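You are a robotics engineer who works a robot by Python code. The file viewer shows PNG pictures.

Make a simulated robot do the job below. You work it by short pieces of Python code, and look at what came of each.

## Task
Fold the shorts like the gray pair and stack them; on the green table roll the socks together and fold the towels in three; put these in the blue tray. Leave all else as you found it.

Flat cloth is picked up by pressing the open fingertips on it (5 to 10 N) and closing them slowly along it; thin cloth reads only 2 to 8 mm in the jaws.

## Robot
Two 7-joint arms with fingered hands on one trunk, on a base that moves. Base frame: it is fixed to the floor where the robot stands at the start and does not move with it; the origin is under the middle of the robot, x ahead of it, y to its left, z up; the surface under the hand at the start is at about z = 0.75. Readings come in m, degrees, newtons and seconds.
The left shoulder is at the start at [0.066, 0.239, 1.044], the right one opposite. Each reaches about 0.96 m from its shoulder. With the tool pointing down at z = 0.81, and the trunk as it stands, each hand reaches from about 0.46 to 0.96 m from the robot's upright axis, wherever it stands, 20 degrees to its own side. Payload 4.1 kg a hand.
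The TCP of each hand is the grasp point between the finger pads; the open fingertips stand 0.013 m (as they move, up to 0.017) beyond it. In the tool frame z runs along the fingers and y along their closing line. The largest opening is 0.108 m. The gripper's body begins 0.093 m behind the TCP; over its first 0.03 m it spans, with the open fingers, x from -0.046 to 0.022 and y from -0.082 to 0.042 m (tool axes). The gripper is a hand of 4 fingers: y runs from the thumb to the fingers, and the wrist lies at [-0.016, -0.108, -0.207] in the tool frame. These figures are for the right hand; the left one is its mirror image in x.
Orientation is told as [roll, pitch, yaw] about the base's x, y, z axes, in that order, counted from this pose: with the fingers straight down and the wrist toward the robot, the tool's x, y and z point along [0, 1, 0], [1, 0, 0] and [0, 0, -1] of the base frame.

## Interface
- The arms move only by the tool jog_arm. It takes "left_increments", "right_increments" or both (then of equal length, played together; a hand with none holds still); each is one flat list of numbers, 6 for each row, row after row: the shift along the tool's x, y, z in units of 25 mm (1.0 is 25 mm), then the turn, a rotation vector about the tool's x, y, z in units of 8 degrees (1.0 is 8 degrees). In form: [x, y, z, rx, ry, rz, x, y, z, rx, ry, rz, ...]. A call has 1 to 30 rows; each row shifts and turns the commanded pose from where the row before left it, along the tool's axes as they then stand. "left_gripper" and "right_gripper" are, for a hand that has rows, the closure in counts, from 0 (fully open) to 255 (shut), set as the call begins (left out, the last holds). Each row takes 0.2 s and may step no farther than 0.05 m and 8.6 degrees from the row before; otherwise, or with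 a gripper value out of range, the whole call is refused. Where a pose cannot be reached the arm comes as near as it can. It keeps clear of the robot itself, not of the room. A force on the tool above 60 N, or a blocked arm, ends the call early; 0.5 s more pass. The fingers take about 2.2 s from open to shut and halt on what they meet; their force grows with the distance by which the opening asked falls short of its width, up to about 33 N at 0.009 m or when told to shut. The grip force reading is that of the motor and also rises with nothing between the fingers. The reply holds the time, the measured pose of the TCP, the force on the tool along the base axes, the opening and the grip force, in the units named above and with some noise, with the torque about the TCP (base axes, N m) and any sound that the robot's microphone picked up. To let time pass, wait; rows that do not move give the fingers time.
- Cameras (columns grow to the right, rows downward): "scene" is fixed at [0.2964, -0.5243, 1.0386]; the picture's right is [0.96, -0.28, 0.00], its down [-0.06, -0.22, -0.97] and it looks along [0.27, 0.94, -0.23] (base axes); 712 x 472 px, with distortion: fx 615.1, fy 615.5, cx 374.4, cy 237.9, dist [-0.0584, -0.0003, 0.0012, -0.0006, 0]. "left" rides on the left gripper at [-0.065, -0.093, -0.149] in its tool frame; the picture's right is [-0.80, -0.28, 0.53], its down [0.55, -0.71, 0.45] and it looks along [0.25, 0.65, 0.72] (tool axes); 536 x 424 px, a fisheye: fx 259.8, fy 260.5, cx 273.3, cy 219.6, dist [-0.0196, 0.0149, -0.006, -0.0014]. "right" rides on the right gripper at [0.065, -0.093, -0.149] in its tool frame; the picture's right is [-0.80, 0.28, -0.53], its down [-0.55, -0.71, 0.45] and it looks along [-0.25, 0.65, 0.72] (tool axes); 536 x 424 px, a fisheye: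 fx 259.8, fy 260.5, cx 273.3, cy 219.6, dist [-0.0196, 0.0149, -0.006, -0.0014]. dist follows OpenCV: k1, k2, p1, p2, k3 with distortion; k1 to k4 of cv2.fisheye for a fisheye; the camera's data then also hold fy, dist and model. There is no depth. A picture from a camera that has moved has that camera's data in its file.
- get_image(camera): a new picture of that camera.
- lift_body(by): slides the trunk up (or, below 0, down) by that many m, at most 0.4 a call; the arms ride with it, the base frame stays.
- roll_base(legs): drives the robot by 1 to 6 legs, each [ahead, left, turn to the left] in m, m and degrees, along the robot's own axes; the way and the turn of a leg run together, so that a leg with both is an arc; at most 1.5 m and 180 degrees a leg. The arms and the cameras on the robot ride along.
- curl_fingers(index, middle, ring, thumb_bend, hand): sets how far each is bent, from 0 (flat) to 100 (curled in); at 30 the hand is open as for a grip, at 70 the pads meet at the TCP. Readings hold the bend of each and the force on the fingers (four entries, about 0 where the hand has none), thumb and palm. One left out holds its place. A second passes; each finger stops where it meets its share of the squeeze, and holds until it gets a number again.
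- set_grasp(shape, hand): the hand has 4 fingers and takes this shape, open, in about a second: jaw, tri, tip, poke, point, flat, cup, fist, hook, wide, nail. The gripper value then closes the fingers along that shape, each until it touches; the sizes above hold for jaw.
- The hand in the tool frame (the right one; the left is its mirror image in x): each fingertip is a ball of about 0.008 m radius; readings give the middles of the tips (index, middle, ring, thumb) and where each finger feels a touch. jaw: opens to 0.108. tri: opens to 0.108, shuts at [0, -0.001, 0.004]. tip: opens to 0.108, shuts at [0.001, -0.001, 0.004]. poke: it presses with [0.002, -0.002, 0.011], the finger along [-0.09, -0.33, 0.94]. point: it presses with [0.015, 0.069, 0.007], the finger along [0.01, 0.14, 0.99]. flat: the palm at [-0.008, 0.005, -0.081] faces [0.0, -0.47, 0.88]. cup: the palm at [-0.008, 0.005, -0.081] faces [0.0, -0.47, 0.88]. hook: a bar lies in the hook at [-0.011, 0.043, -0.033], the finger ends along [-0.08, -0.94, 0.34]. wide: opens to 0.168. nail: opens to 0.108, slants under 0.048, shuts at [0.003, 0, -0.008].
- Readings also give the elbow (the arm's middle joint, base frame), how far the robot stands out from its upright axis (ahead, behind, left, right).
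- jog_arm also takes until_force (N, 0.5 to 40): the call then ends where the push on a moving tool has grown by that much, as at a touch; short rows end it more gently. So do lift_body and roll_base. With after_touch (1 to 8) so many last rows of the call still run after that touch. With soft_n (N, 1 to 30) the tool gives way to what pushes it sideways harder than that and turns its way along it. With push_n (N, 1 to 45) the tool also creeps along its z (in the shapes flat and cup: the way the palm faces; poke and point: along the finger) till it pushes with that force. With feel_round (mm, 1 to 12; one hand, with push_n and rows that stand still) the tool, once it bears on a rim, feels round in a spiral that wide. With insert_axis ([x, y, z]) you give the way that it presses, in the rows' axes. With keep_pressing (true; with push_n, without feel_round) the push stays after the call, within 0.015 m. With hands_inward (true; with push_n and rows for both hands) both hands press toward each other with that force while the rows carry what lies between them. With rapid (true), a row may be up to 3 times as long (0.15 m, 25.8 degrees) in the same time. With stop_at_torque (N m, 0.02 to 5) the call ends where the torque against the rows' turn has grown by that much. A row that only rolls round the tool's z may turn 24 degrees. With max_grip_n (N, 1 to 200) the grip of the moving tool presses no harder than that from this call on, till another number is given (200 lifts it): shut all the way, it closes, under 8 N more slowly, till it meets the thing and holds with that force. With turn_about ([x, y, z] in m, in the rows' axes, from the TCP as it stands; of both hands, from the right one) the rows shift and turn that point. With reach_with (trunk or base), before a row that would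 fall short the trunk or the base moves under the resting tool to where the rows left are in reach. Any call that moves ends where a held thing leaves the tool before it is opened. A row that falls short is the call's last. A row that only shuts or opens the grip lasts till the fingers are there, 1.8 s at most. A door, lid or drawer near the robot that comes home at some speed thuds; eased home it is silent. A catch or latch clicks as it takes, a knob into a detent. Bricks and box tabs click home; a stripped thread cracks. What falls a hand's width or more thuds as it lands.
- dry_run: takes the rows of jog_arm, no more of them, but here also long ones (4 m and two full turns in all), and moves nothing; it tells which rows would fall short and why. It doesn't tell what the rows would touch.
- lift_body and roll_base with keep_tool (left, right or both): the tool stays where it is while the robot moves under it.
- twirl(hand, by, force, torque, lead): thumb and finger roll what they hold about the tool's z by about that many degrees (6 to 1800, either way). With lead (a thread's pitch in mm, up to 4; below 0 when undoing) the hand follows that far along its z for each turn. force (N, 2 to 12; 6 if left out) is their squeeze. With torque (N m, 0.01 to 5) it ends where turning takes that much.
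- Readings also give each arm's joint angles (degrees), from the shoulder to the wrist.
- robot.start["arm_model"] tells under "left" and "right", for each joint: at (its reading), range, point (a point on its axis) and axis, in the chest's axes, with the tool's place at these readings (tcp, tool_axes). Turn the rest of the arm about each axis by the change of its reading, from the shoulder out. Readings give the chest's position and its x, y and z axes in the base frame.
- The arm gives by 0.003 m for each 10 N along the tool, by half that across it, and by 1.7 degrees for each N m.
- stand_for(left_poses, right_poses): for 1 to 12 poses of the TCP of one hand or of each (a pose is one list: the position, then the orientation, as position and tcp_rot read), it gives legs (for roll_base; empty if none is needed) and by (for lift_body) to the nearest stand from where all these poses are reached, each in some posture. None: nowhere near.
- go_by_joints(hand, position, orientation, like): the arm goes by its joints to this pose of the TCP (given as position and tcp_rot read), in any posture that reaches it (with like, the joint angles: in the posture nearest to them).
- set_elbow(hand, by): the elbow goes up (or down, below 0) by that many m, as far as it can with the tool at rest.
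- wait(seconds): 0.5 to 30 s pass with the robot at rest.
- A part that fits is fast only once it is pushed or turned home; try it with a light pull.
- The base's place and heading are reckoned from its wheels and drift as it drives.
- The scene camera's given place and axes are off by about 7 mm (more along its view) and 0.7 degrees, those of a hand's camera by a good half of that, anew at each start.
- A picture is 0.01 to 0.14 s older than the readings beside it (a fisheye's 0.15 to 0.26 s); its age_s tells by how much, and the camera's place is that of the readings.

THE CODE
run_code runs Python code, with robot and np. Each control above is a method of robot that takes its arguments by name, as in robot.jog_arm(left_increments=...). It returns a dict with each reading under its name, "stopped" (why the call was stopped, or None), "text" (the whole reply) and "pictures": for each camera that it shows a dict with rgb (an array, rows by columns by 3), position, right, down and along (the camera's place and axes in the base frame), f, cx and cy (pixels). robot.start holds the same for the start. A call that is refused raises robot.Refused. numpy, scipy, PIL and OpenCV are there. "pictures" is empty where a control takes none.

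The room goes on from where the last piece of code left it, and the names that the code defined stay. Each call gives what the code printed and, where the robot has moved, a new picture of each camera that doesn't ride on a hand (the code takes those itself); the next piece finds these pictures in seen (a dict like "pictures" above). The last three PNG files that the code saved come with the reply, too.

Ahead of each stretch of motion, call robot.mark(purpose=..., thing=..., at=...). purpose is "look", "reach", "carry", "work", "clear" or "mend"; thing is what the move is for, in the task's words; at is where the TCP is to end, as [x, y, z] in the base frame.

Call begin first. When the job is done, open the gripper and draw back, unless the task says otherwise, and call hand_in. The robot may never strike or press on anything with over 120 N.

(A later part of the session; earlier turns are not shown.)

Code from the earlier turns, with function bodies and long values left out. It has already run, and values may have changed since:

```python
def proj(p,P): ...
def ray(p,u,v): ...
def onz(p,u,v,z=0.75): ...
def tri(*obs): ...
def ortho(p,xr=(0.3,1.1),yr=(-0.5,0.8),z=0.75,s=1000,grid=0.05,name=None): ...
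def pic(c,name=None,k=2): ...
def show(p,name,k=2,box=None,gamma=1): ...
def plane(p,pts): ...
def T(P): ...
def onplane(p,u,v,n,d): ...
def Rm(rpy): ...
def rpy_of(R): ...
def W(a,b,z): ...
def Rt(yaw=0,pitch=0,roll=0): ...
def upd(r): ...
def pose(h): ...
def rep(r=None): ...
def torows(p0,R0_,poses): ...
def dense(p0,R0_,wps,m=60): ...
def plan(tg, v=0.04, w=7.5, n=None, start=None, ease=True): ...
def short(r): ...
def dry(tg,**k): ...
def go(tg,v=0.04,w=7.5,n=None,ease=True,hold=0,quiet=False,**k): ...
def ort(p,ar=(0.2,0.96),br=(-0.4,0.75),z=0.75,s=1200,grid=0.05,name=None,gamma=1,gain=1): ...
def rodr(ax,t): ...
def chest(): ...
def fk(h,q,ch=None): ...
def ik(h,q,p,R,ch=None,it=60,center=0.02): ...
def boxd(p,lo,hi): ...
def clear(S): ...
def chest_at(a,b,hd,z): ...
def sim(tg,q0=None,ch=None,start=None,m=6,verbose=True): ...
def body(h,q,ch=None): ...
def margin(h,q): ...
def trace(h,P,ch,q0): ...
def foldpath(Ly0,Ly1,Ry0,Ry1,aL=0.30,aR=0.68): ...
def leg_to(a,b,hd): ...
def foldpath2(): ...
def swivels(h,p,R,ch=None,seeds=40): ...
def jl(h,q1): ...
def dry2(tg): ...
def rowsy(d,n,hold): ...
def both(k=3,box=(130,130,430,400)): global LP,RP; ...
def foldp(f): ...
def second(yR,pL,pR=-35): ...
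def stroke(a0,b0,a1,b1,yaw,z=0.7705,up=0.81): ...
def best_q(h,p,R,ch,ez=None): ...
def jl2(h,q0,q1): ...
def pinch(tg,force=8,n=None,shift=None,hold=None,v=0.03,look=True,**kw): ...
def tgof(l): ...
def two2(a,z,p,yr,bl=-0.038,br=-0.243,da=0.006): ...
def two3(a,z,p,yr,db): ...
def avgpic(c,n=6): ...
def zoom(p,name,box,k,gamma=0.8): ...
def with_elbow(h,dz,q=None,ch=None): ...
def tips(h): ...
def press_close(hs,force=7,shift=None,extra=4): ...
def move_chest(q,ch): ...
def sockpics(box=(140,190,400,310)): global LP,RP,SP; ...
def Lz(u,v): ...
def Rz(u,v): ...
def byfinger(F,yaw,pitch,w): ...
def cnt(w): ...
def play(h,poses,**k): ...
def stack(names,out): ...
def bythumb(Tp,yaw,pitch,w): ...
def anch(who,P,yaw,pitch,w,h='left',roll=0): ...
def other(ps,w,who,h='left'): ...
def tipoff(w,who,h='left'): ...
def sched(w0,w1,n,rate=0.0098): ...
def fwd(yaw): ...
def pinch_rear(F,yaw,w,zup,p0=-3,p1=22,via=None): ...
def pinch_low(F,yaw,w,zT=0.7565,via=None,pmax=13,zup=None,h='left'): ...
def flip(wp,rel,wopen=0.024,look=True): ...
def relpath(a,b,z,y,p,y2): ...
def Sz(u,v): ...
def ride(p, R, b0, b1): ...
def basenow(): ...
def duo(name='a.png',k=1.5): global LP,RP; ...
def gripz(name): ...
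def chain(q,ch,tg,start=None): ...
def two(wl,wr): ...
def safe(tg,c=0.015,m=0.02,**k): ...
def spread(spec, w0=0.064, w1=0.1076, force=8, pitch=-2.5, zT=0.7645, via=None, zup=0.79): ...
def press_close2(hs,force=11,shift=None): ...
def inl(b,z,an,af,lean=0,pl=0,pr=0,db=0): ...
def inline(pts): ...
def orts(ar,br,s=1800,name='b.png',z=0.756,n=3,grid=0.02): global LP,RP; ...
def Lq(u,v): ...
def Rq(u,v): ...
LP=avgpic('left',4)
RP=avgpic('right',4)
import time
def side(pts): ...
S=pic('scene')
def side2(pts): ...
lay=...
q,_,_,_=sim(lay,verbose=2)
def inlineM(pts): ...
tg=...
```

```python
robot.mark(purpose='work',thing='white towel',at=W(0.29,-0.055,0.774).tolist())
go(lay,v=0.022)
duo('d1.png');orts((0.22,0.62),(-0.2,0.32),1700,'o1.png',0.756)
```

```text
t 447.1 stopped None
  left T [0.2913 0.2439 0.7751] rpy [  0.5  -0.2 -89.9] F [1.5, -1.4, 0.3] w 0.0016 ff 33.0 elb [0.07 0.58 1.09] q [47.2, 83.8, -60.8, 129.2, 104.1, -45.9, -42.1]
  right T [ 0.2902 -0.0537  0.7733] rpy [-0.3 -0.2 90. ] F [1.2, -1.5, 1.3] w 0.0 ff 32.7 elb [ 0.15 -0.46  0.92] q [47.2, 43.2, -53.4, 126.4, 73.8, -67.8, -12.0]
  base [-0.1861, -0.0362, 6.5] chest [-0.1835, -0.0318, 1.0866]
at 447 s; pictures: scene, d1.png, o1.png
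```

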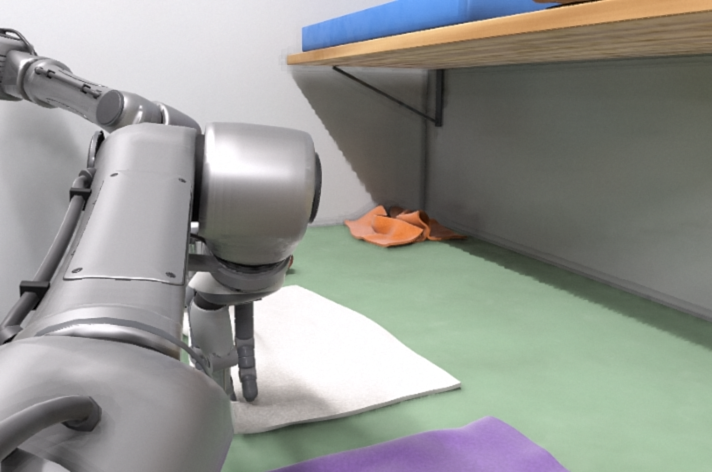

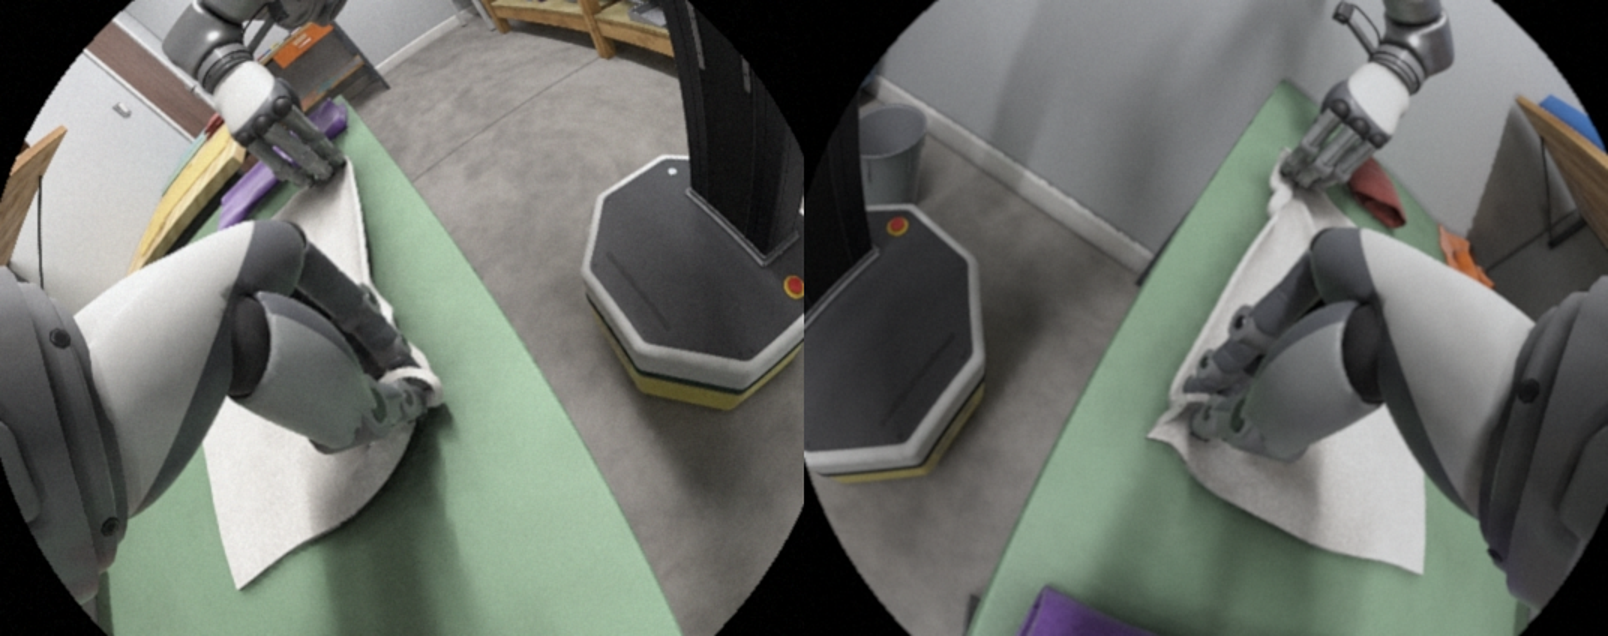

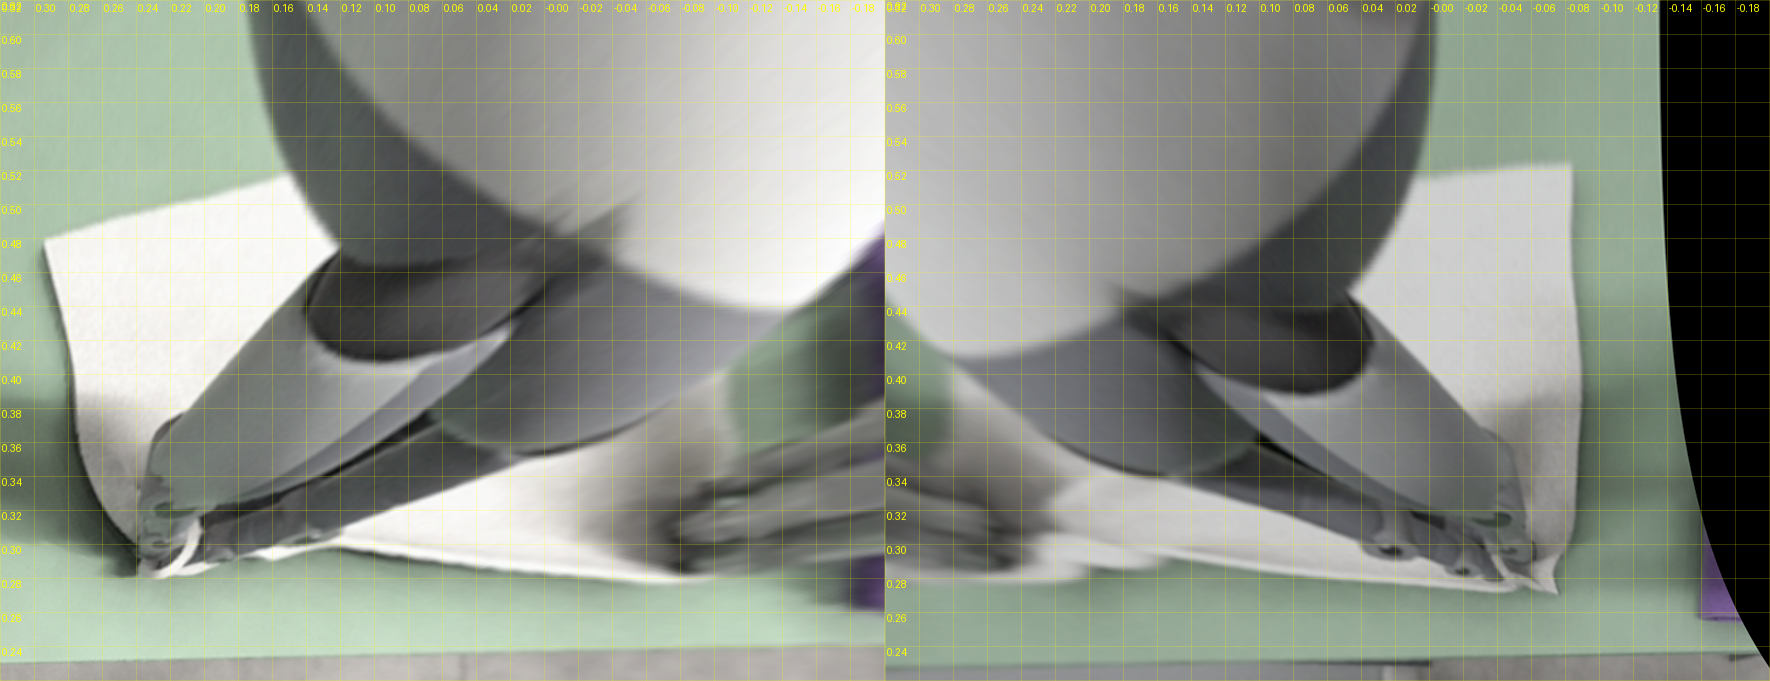

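```python
robot.mark(purpose='reach',thing='white towel',at=W(0.497,-0.046,0.765).tolist())
play('left',[(W(0.291,0.244,0.775),Rt(-90,0)),(W(0.291,0.244,0.776),Rt(-90,0)),(W(0.291,0.244,0.779),Rt(-90,0)),(W(0.291,0.244,0.785),Rt(-90,0)),(W(0.293,0.243,0.797),Rt(-90,0)),(W(0.298,0.24,0.812),Rt(-90,0))],left_gripper=cnt(0.045))
P,Rr=anch('F',(0.497,-0.076,0.7625),-90,-0.8,0.045,'left');t=T(P);print(t)
tg={'left':[(W(0.34,0.20,0.835),Rt(-90,0)),(W(0.47,0.04,0.83),Rt(-90,0)),(W(t[0],t[1]+0.003,0.795),Rr),(P,Rr)]}
if safe(tg):
    go(tg,v=0.035)
    print(np.round(tips('left'),4))
    duo('d1.png');gripz('g1.png')
```

```text
[ 0.497      -0.04557537  0.76587553]
err {'left': np.float64(0.0)} clear {'left': (np.float64(0.065), 'palm-table', 4.0)} mutual (np.float64(0.095), 'fing/palm', 1.5)
t 451.9 stopped None
  left T [ 0.4975 -0.0468  0.7658] rpy [ -0.3  -0.7 -90.1] F [0.6, -1.3, 1.6] w 0.0468 ff 0.0 elb [0.28 0.31 1.01] q [70.7, 32.7, -67.3, 80.3, 97.4, -55.6, -34.4]
  right T [ 0.2897 -0.0545  0.7739] rpy [-0.3 -0.3 90.1] F [0.8, -2.2, -0.3] w 0.0 ff 33.2 elb [ 0.15 -0.46  0.92] q [47.2, 43.2, -53.4, 126.7, 73.9, -67.9, -11.8]
  base [-0.1861, -0.0362, 6.5] chest [-0.1825, -0.033, 1.0863]
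[[ 0.4881 -0.0767  0.7617]
 [ 0.5074 -0.0777  0.7622]
 [ 0.5247 -0.0779  0.7655]
 [ 0.5002 -0.0148  0.7615]]
at 452 s; pictures: scene, d1.png, g1.png
```

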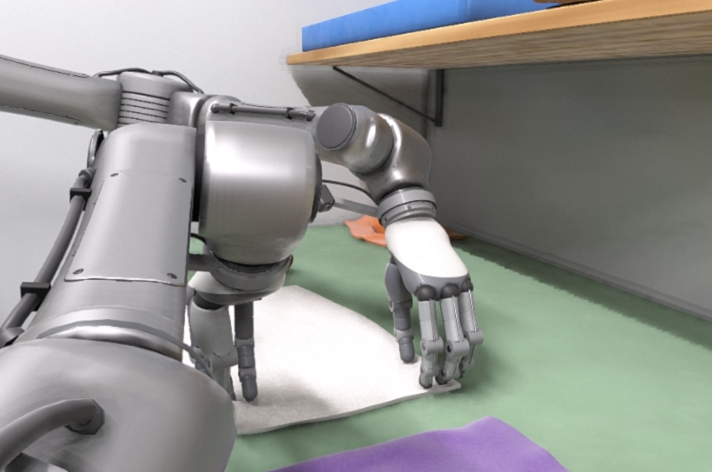

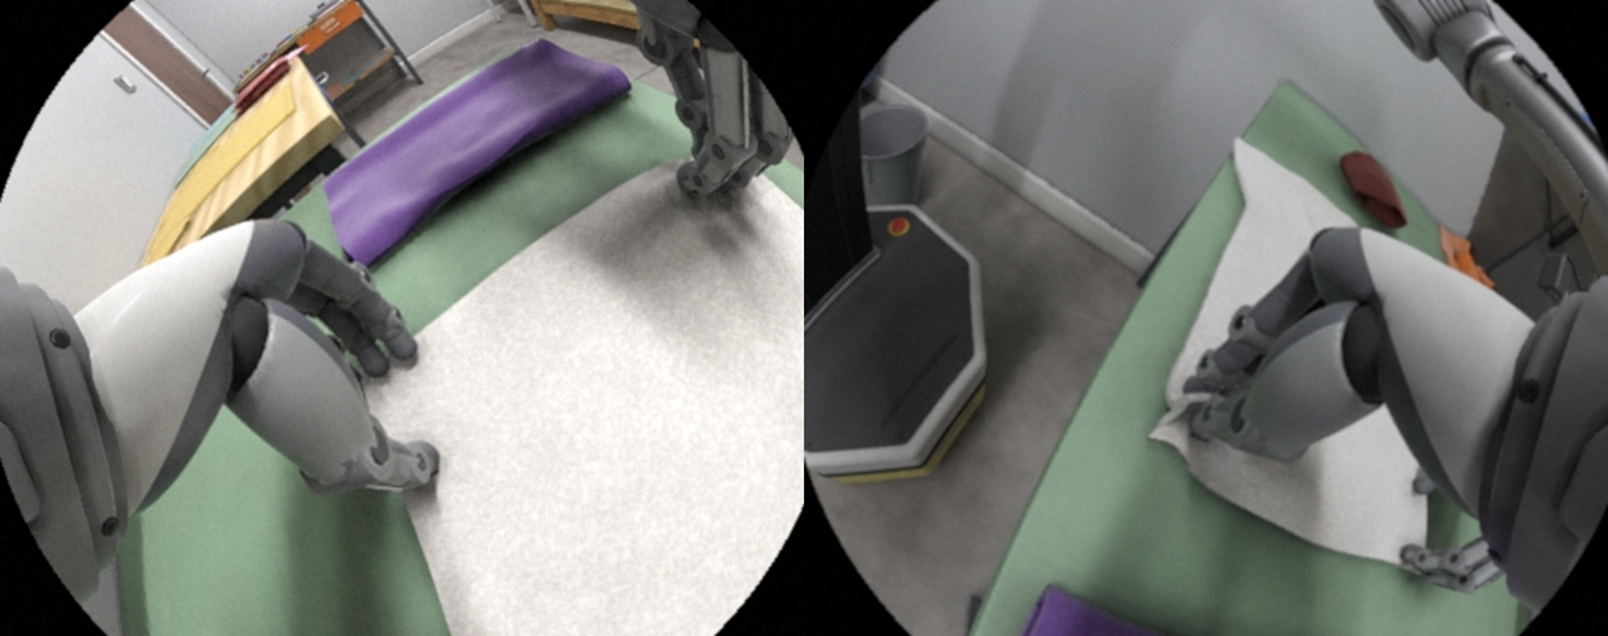

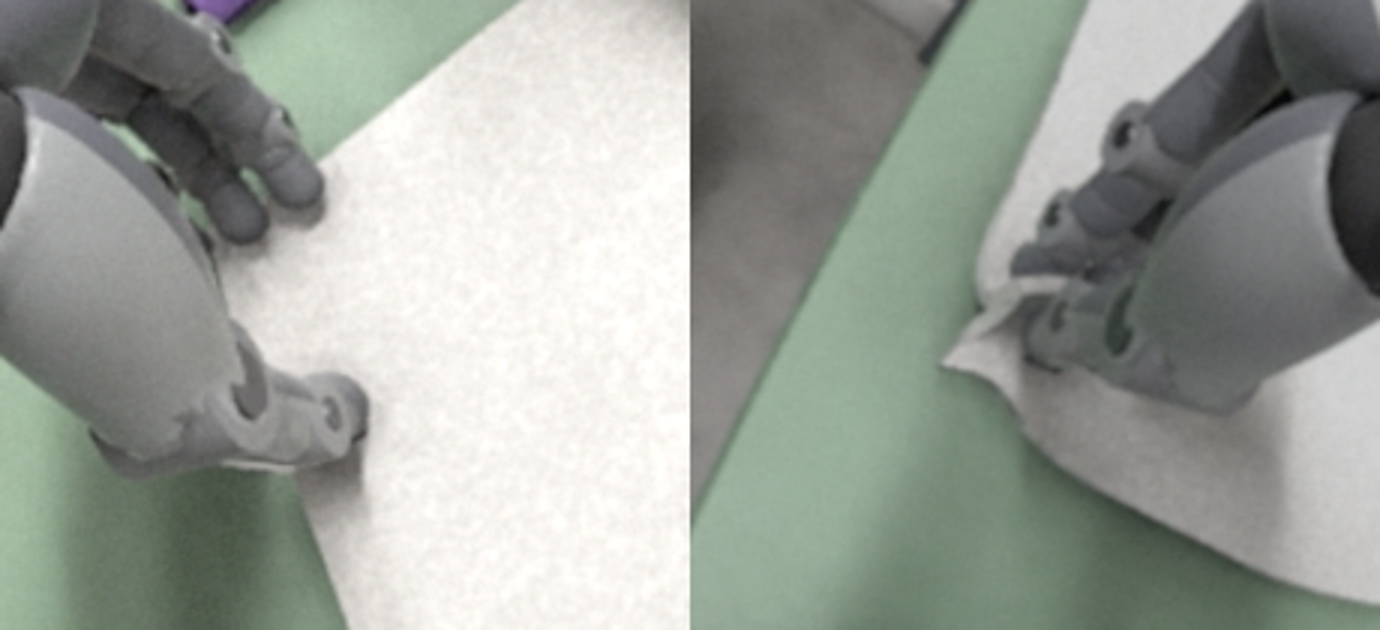

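```python
orts((0.22,0.62),(-0.2,0.32),1700,'o1.png',0.756)
press_close2(['left'],11)
tg=inlineM([(-0.05,0.785,0.29,0.497,0),(-0.04,0.82,0.29,0.496,0)])
if safe(tg):
    robot.mark(purpose='work',thing='white towel',at=W(0.29,-0.04,0.82).tolist())
    go(tg,v=0.015)
    duo('d1.png');gripz('g1.png')
```

```text
pressed {'left': ([0.7607, 0.7615, 0.7648, 0.7603], [0.4, -1.4, 11.7])} None
closed {'left': ([[0.4887, -0.0504, 0.7614], [0.5078, -0.0531, 0.7609], [0.5249, -0.0485, 0.7658], [0.4984, -0.0332, 0.7633]], [2.4, -1.5, 12.4], 0.0)}
err {'left': np.float64(0.0), 'right': np.float64(0.0)} clear {'left': (np.float64(0.054), 'wrist-shelf', 2.0), 'right': (np.float64(0.075), 'palm-table', 0.0)} mutual (np.float64(0.102), 'cam/palm', 2.0)
t 458.5 stopped None
  left T [ 0.4957 -0.0373  0.8135] rpy [ -0.2  -0.1 -89.9] F [-0.3, -1.0, 0.2] w 0.0 ff 32.8 elb [0.28 0.33 1.04] q [73.2, 35.8, -65.2, 84.3, 98.2, -58.9, -31.0]
  right T [ 0.2908 -0.0395  0.819 ] rpy [ 0.4 -0.1 90.1] F [1.5, -2.7, 0.4] w 0.0 ff 32.7 elb [ 0.17 -0.45  0.94] q [52.3, 42.3, -51.3, 127.7, 77.9, -70.8, -7.3]
  base [-0.1861, -0.0362, 6.5] chest [-0.182, -0.0329, 1.0862]
at 459 s; pictures: scene, o1.png, d1.png, g1.png
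```

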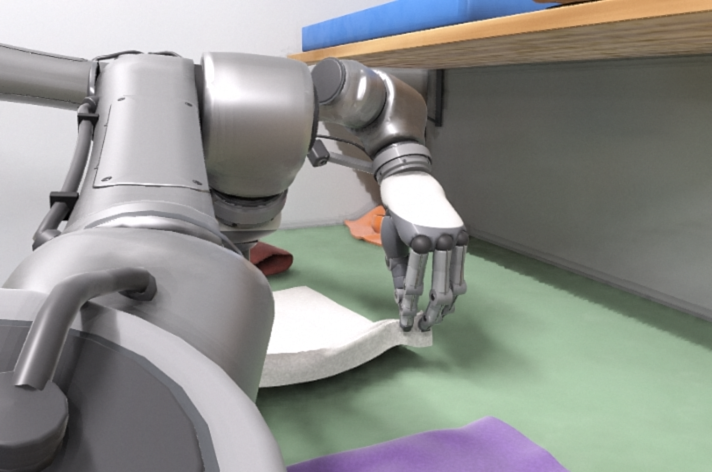

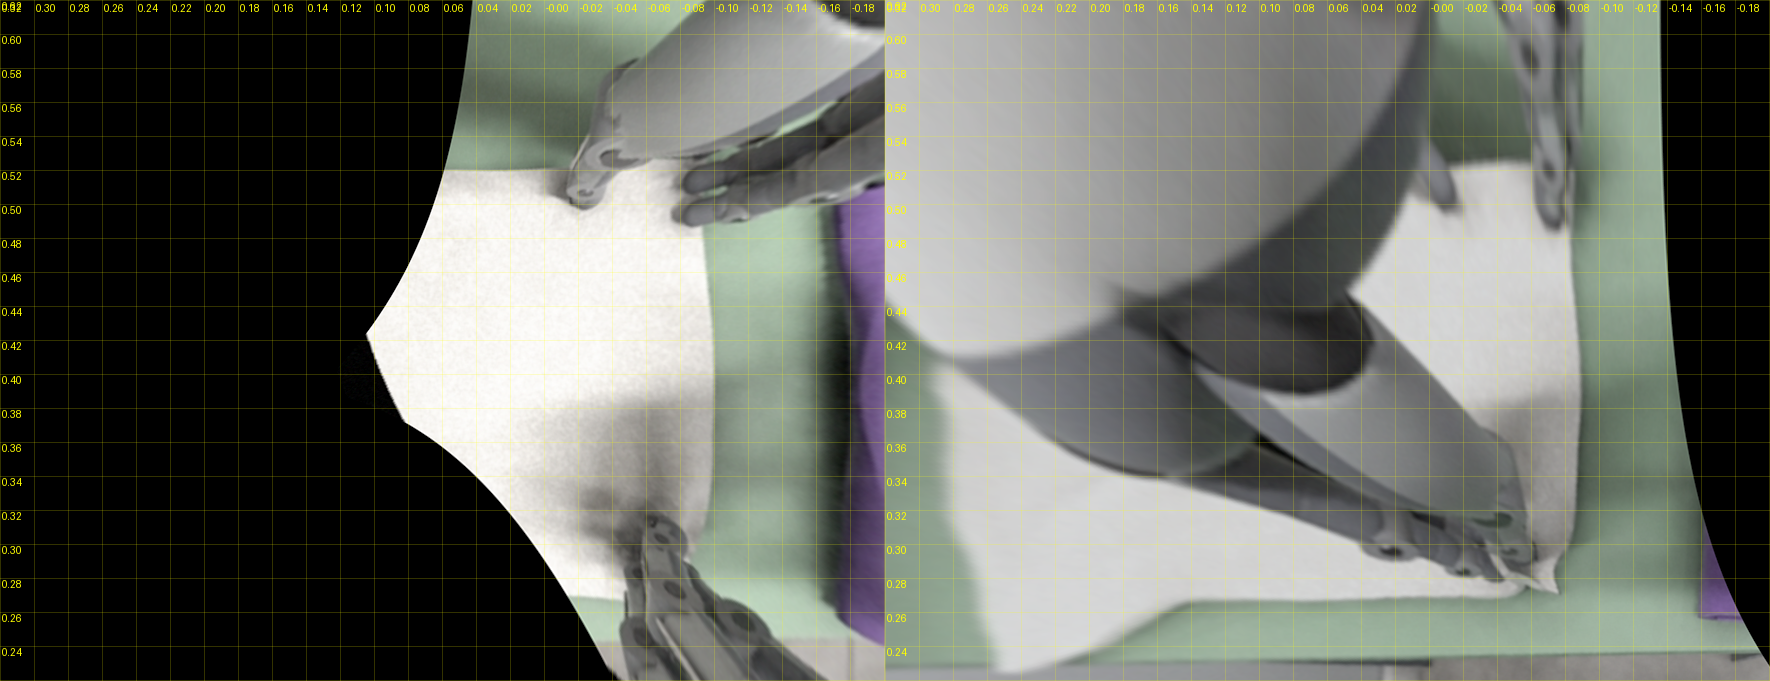

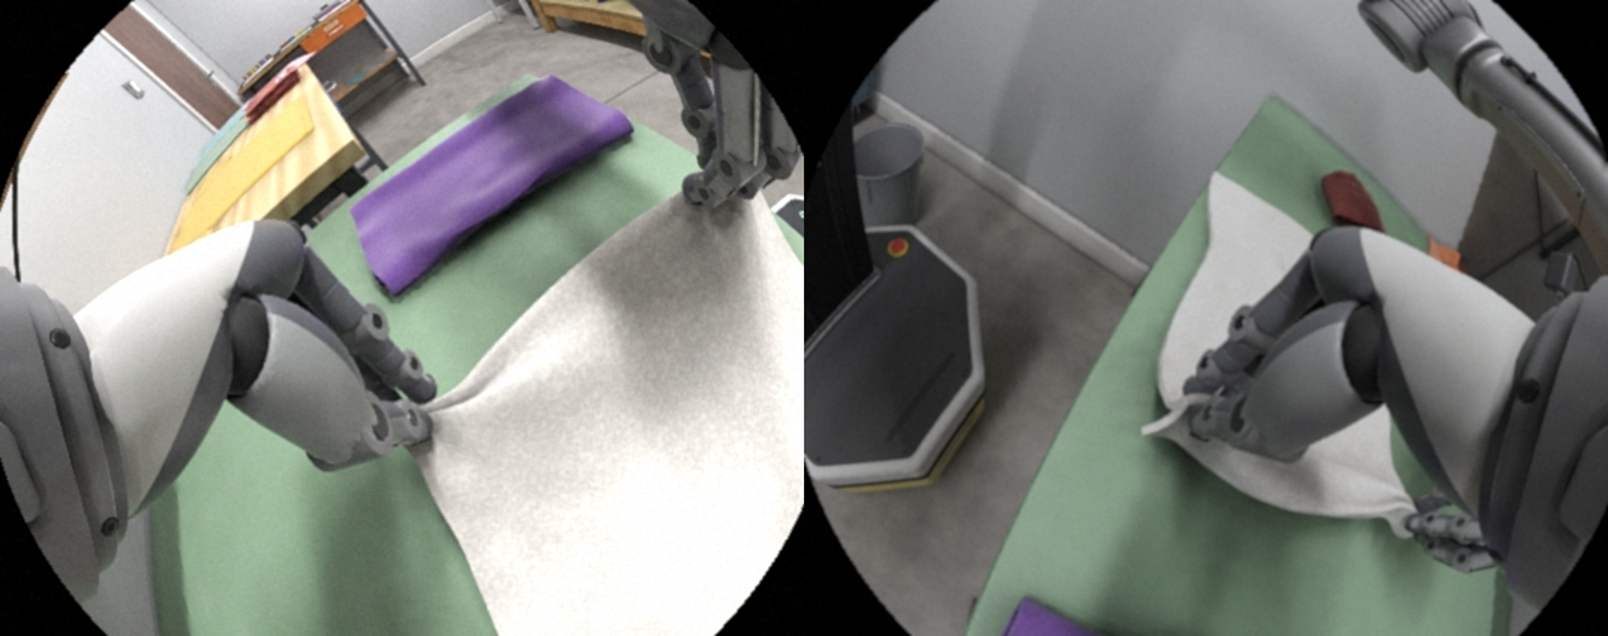

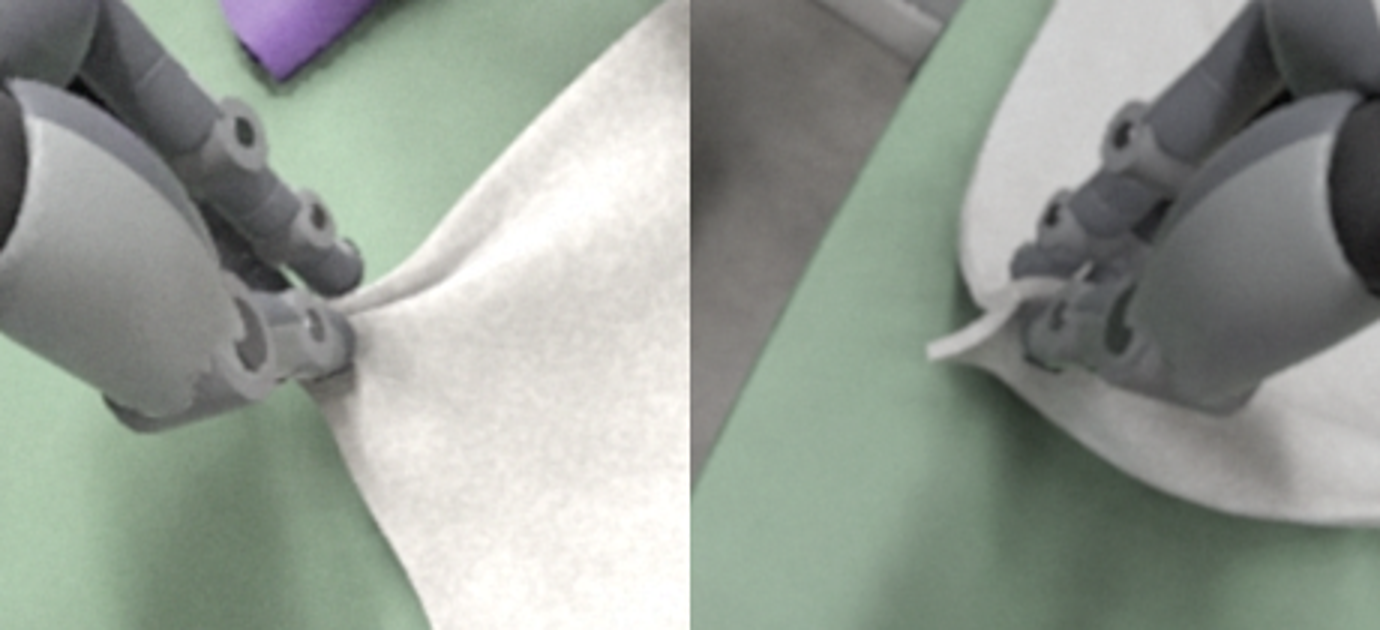

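```python
tg=inlineM([(-0.03,0.92,0.29,0.496,2),(-0.05,1.06,0.29,0.496,7),(-0.10,1.135,0.29,0.496,9),(-0.16,1.145,0.29,0.496,9)])
if safe(tg,verbose=2):
    robot.mark(purpose='work',thing='white towel',at=W(0.29,-0.16,1.145).tolist())
    go(tg,v=0.025,hold=3)
    time.sleep(1.0)
    duo('d1.png')
```

```text
0 {'left': ([73, 36, -65, 84, 98, -59, -31], [0.28, 0.32, 1.04]), 'right': ([53, 43, -52, 128, 78, -70, -7], [0.17, -0.46, 0.94])}
1 {'left': ([79, 40, -60, 88, 101, -66, -27], [0.28, 0.34, 1.09]), 'right': ([64, 45, -48, 130, 87, -72, 0], [0.2, -0.45, 1.02])}
2 {'left': ([90, 40, -55, 85, 103, -73, -23], [0.28, 0.32, 1.16]), 'right': ([79, 51, -40, 128, 102, -76, 1], [0.21, -0.46, 1.12])}
3 {'left': ([99, 33, -54, 76, 104, -76, -23], [0.28, 0.26, 1.21]), 'right': ([85, 60, -35, 124, 114, -79, -5], [0.18, -0.49, 1.17])}
4 {'left': ([103, 25, -54, 66, 102, -76, -23], [0.28, 0.2, 1.22]), 'right': ([82, 68, -32, 122, 121, -80, -13], [0.14, -0.53, 1.18])}
err {'left': np.float64(0.0), 'right': np.float64(0.0)} clear {'left': (np.float64(0.034), 'wrist-shelf', 1.0), 'right': (np.float64(0.12), 'palm-table', 0.0)} mutual (np.float64(0.09), 'cam/palm', 4.0)
t 464.1 stopped None
  left T [ 0.4945 -0.1624  1.1447] rpy [  9.2   0.2 -90.1] F [1.5, -1.6, -0.9] w 0.0 ff 33.0 elb [0.28 0.2  1.23] q [105.0, 26.3, -57.9, 67.3, 104.9, -74.0, -22.9]
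  right T [ 0.2884 -0.1589  1.1455] rpy [-9.1  0.1 90. ] F [-0.4, -3.6, 0.0] w 0.0 ff 33.2 elb [ 0.16 -0.51  1.14] q [76.1, 60.5, -20.9, 123.1, 116.7, -89.0, -8.0]
  base [-0.1861, -0.0362, 6.5] chest [-0.182, -0.034, 1.0873]
at 466 s; pictures: scene, d1.png
```

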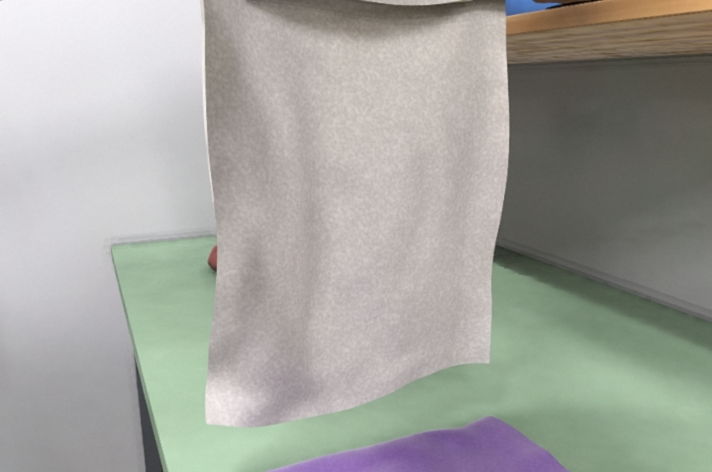

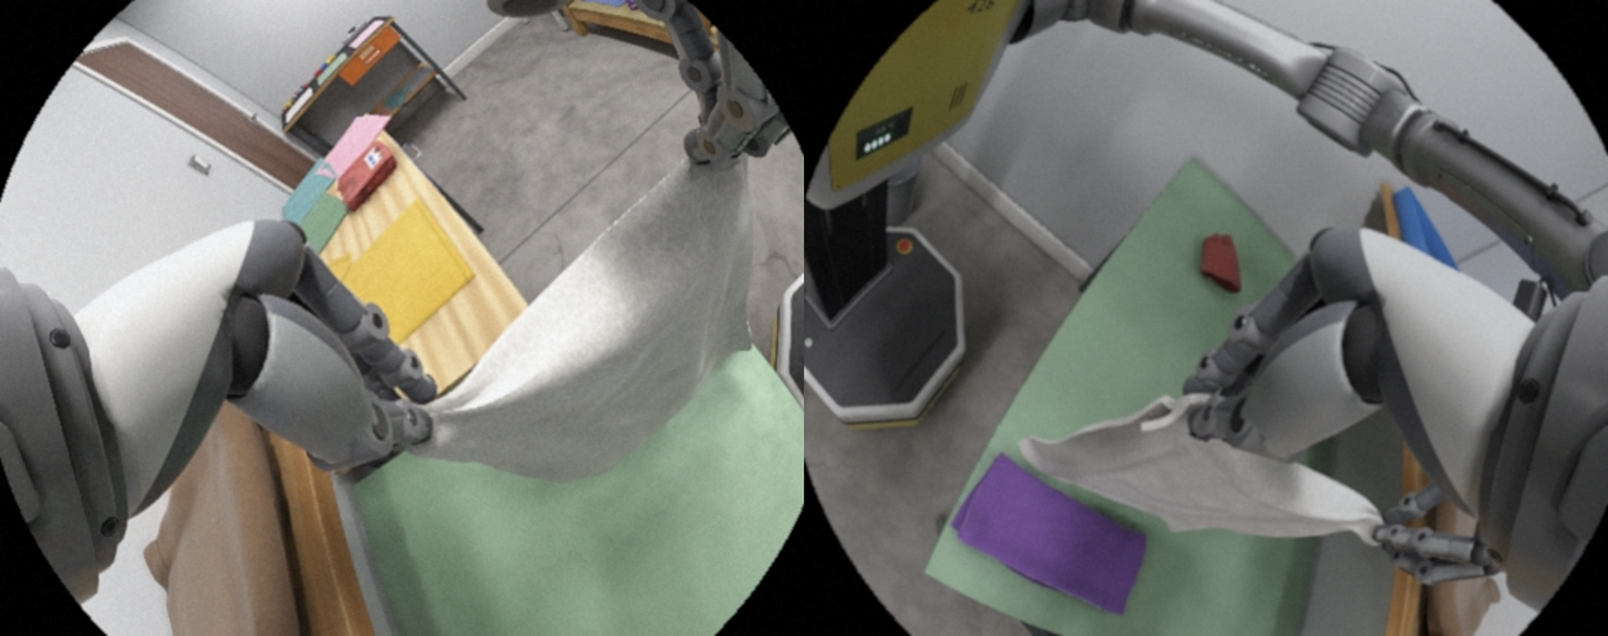

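```python
S=pic('scene');RP=pic('right')
for nm,obs in [('near',[(S,206,423),(RP,(1019-804)/1.5,441/1.5)]),('far',[(S,490,362),(RP,(1170-804)/1.5,529/1.5)])]:
    X,e=tri(*obs);print(nm,np.round(T(X),4),e)
zoom(RP,'z2.png',(120,240,420,400),5,1.0)
zoom(S,'z3.png',(150,0,560,460),2,1.0)
```

```text
near [ 0.2683 -0.1429  0.8022] [array([-2.4,  0.7]), array([0.8, 0.6])]
far [ 0.5187 -0.1435  0.801 ] [array([-4.5,  2.2]), array([1.6, 1.3])]
at 468 s; pictures: z2.png, z3.png
```

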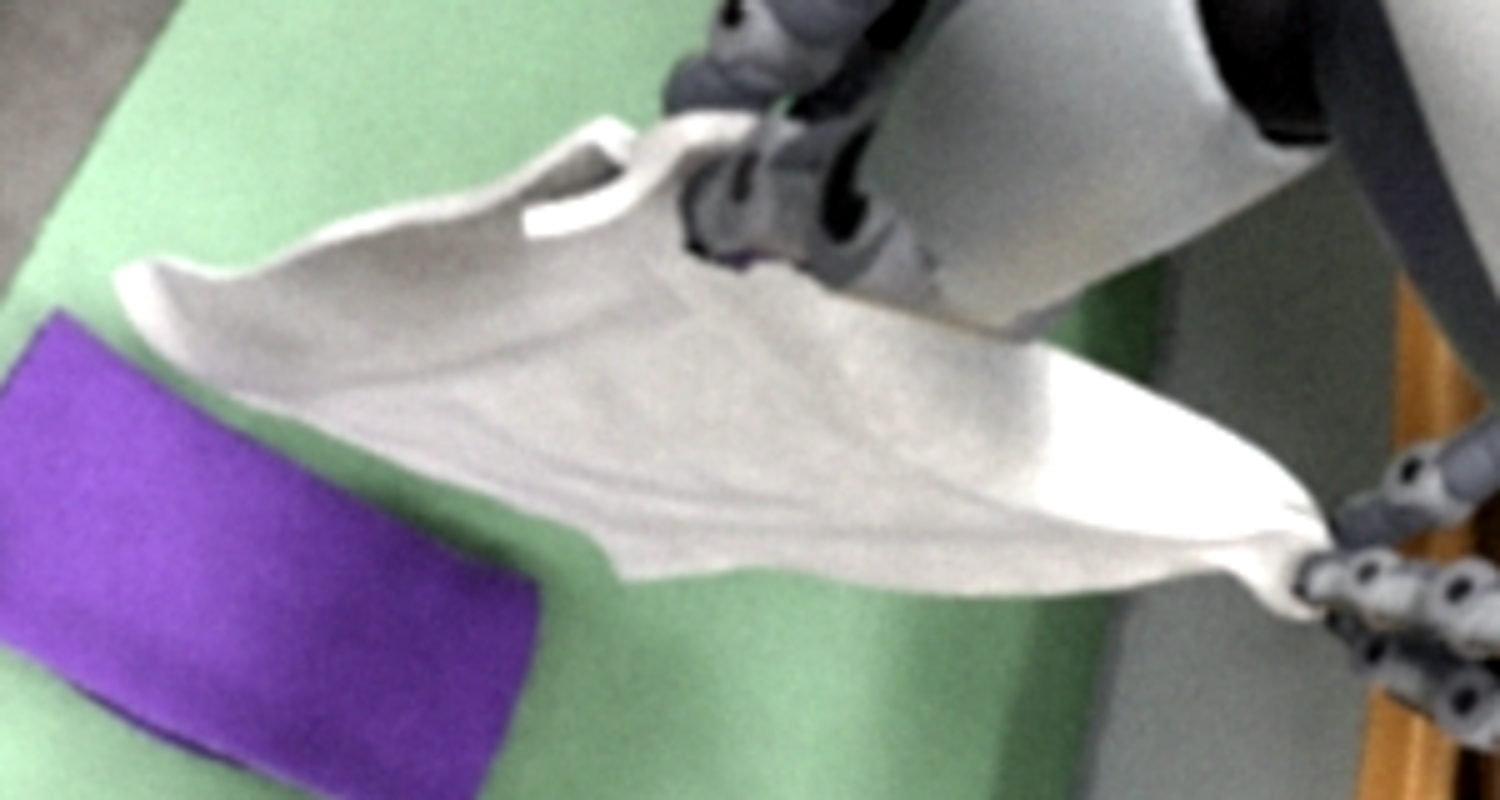

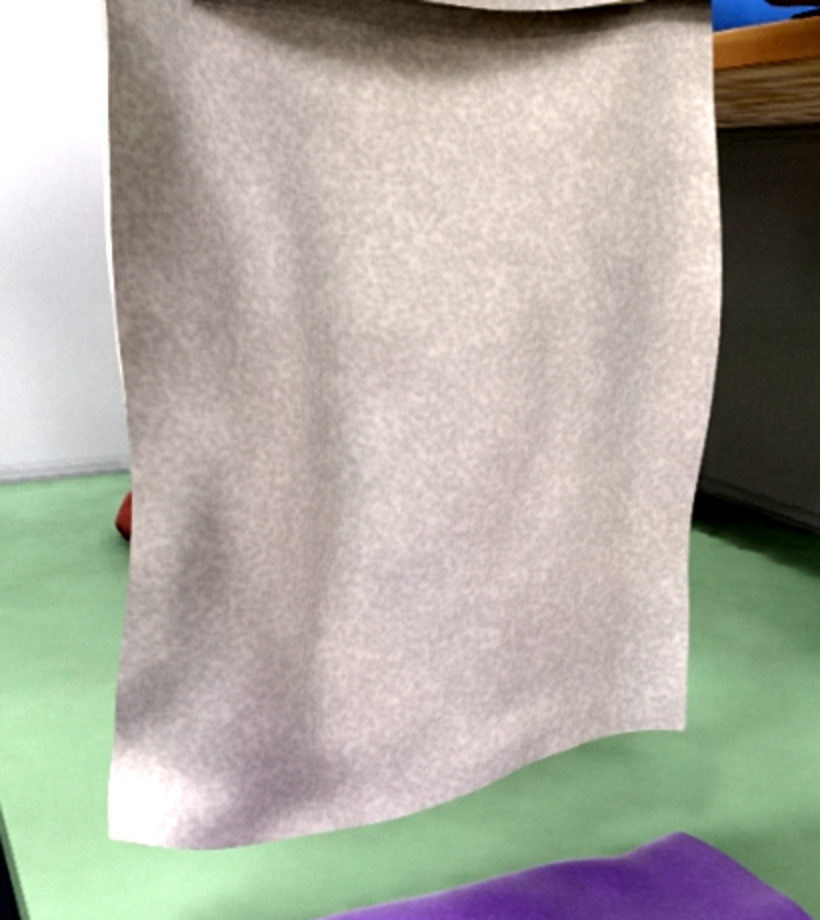

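```python
tg=inlineM([(-0.168,1.118,0.29,0.496,9),(-0.145,1.097,0.29,0.496,8),(-0.095,1.066,0.29,0.496,7),(-0.025,1.0,0.29,0.496,5),(0.045,0.93,0.29,0.496,3)])
if safe(tg):
    robot.mark(purpose='work',thing='white towel',at=W(0.29,0.045,0.93).tolist())
    go(tg,v=0.022)
    duo('d1.png');orts((0.22,0.58),(-0.22,0.2),2000,'o1.png',0.756)
```

```text
err {'left': np.float64(0.0), 'right': np.float64(0.0)} clear {'left': (np.float64(0.037), 'wrist-shelf', 5.0), 'right': (np.float64(0.23), 'palm-table', 5.0)} mutual (np.float64(0.088), 'cam/palm', 0.2)
t 472.0 stopped None
  left T [0.4962 0.046  0.9297] rpy [  2.8   0.2 -90.2] F [0.0, -0.8, -0.9] w 0.0 ff 33.3 elb [0.26 0.4  1.1 ] q [77.6, 48.9, -58.9, 92.5, 105.1, -66.6, -31.8]
  right T [0.2912 0.045  0.9304] rpy [-3.2  0.1 89.7] F [0.3, -2.6, 1.3] w 0.0 ff 32.9 elb [ 0.24 -0.38  1.01] q [68.2, 33.5, -50.1, 126.4, 79.3, -75.8, 6.5]
  base [-0.1861, -0.0362, 6.5] chest [-0.1821, -0.0322, 1.0868]
at 472 s; pictures: scene, d1.png, o1.png
```

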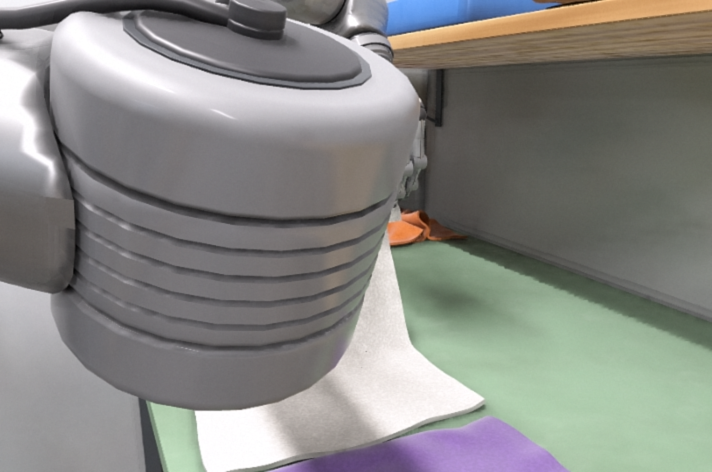

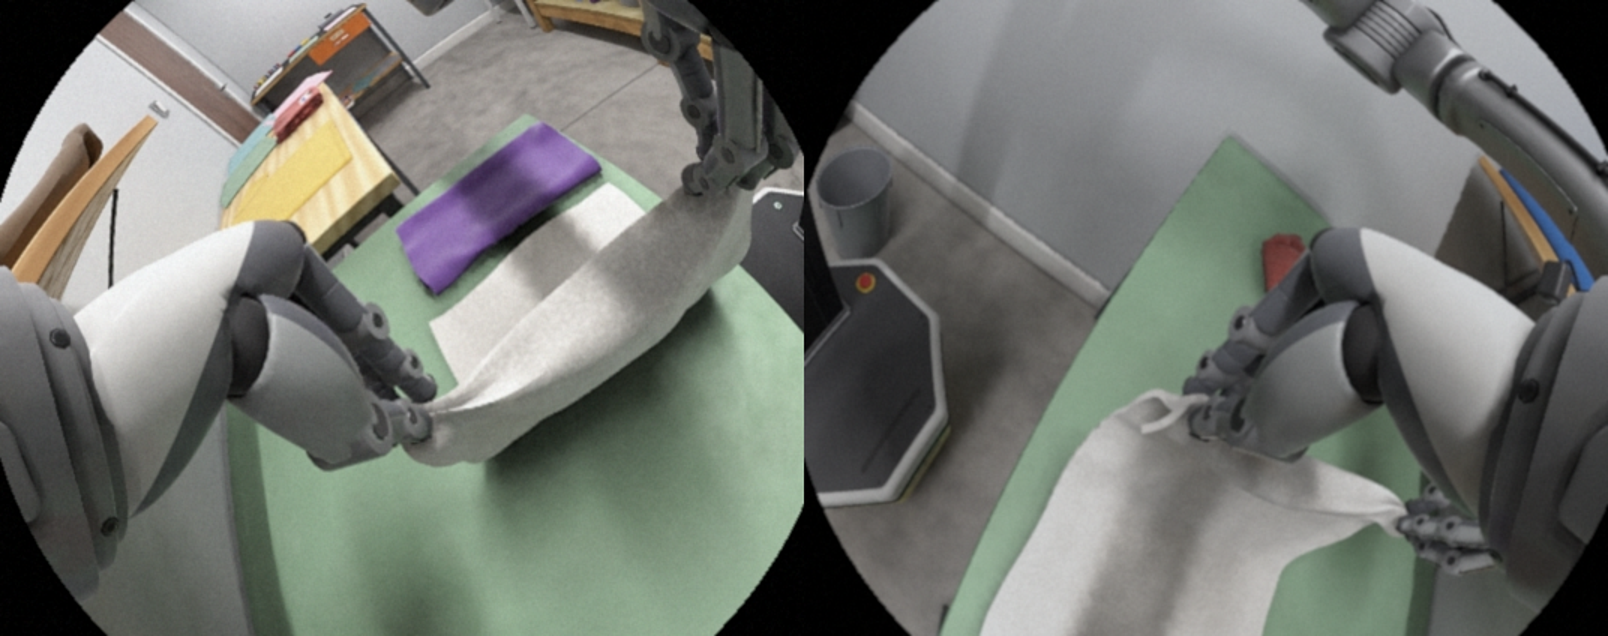

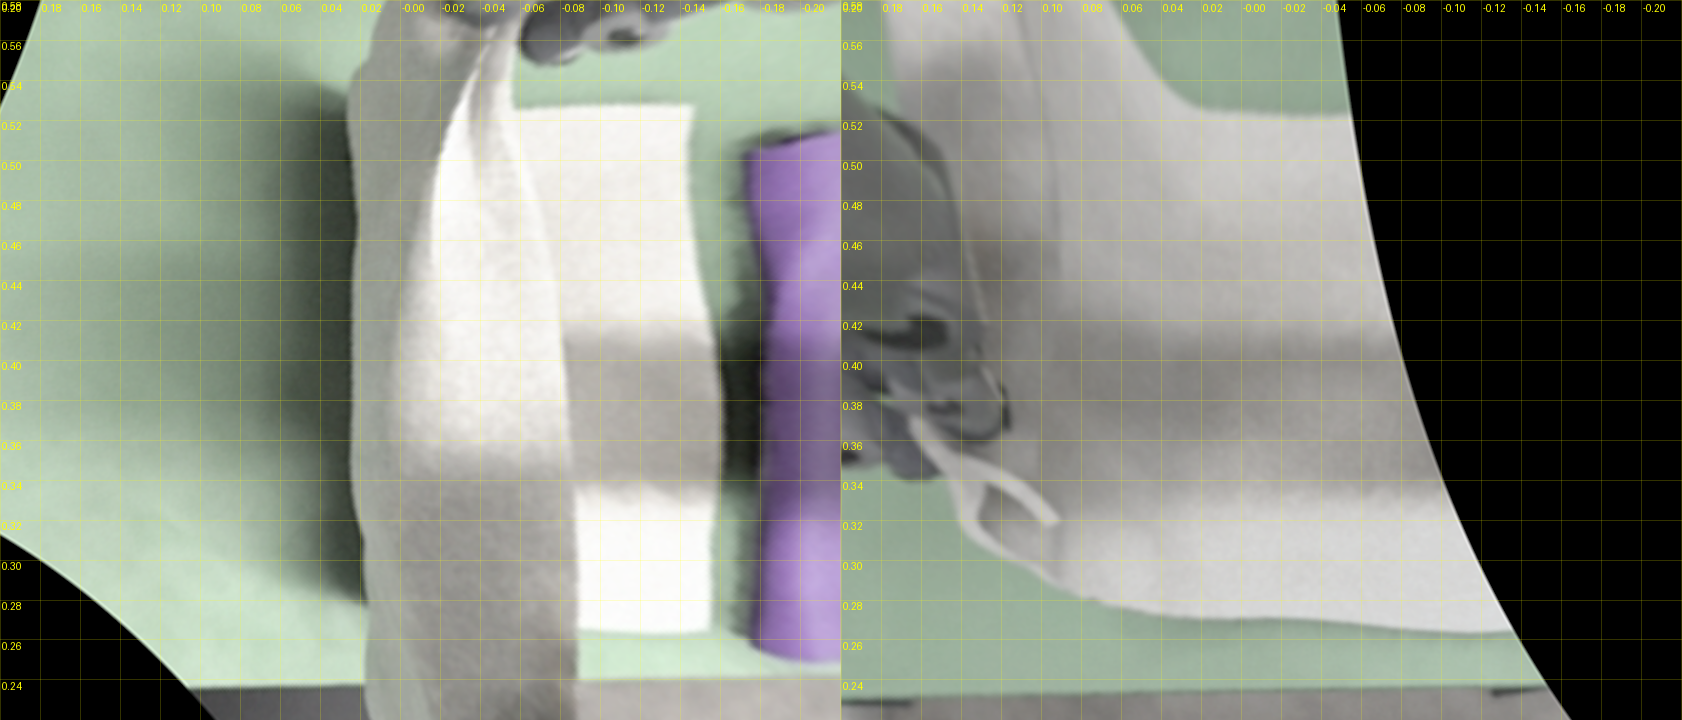

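```python
tg=inlineM([(0.09,0.918,0.29,0.496,3),(0.128,0.90,0.29,0.496,2),(0.14,0.87,0.29,0.496,1),(0.138,0.842,0.29,0.496,0)])
if safe(tg):
    robot.mark(purpose='work',thing='white towel',at=W(0.29,0.138,0.842).tolist())
    go(tg,v=0.018)
    duo('d1.png');orts((0.22,0.58),(-0.22,0.2),2000,'o1.png',0.756)
```

```text
err {'left': np.float64(0.0), 'right': np.float64(0.0)} clear {'left': (np.float64(0.035), 'wrist-shelf', 2.5), 'right': (np.float64(0.141), 'palm-table', 4.0)} mutual (np.float64(0.097), 'cam/palm', 0.7)
t 474.8 stopped None
  left T [0.495  0.1378 0.8415] rpy [  0.   -0.1 -89.9] F [0.8, -1.2, -0.1] w 0.0 ff 33.1 elb [0.23 0.44 1.06] q [67.7, 54.6, -59.0, 90.6, 108.2, -65.4, -43.7]
  right T [0.2896 0.1385 0.8419] rpy [ 0.  -0.1 89.9] F [0.2, -0.8, 2.8] w 0.0 ff 33.2 elb [ 0.24 -0.3   0.96] q [65.6, 20.3, -60.8, 114.5, 68.4, -70.1, 6.5]
  base [-0.1861, -0.0362, 6.5] chest [-0.1822, -0.0314, 1.0869]
at 475 s; pictures: scene, d1.png, o1.png
```

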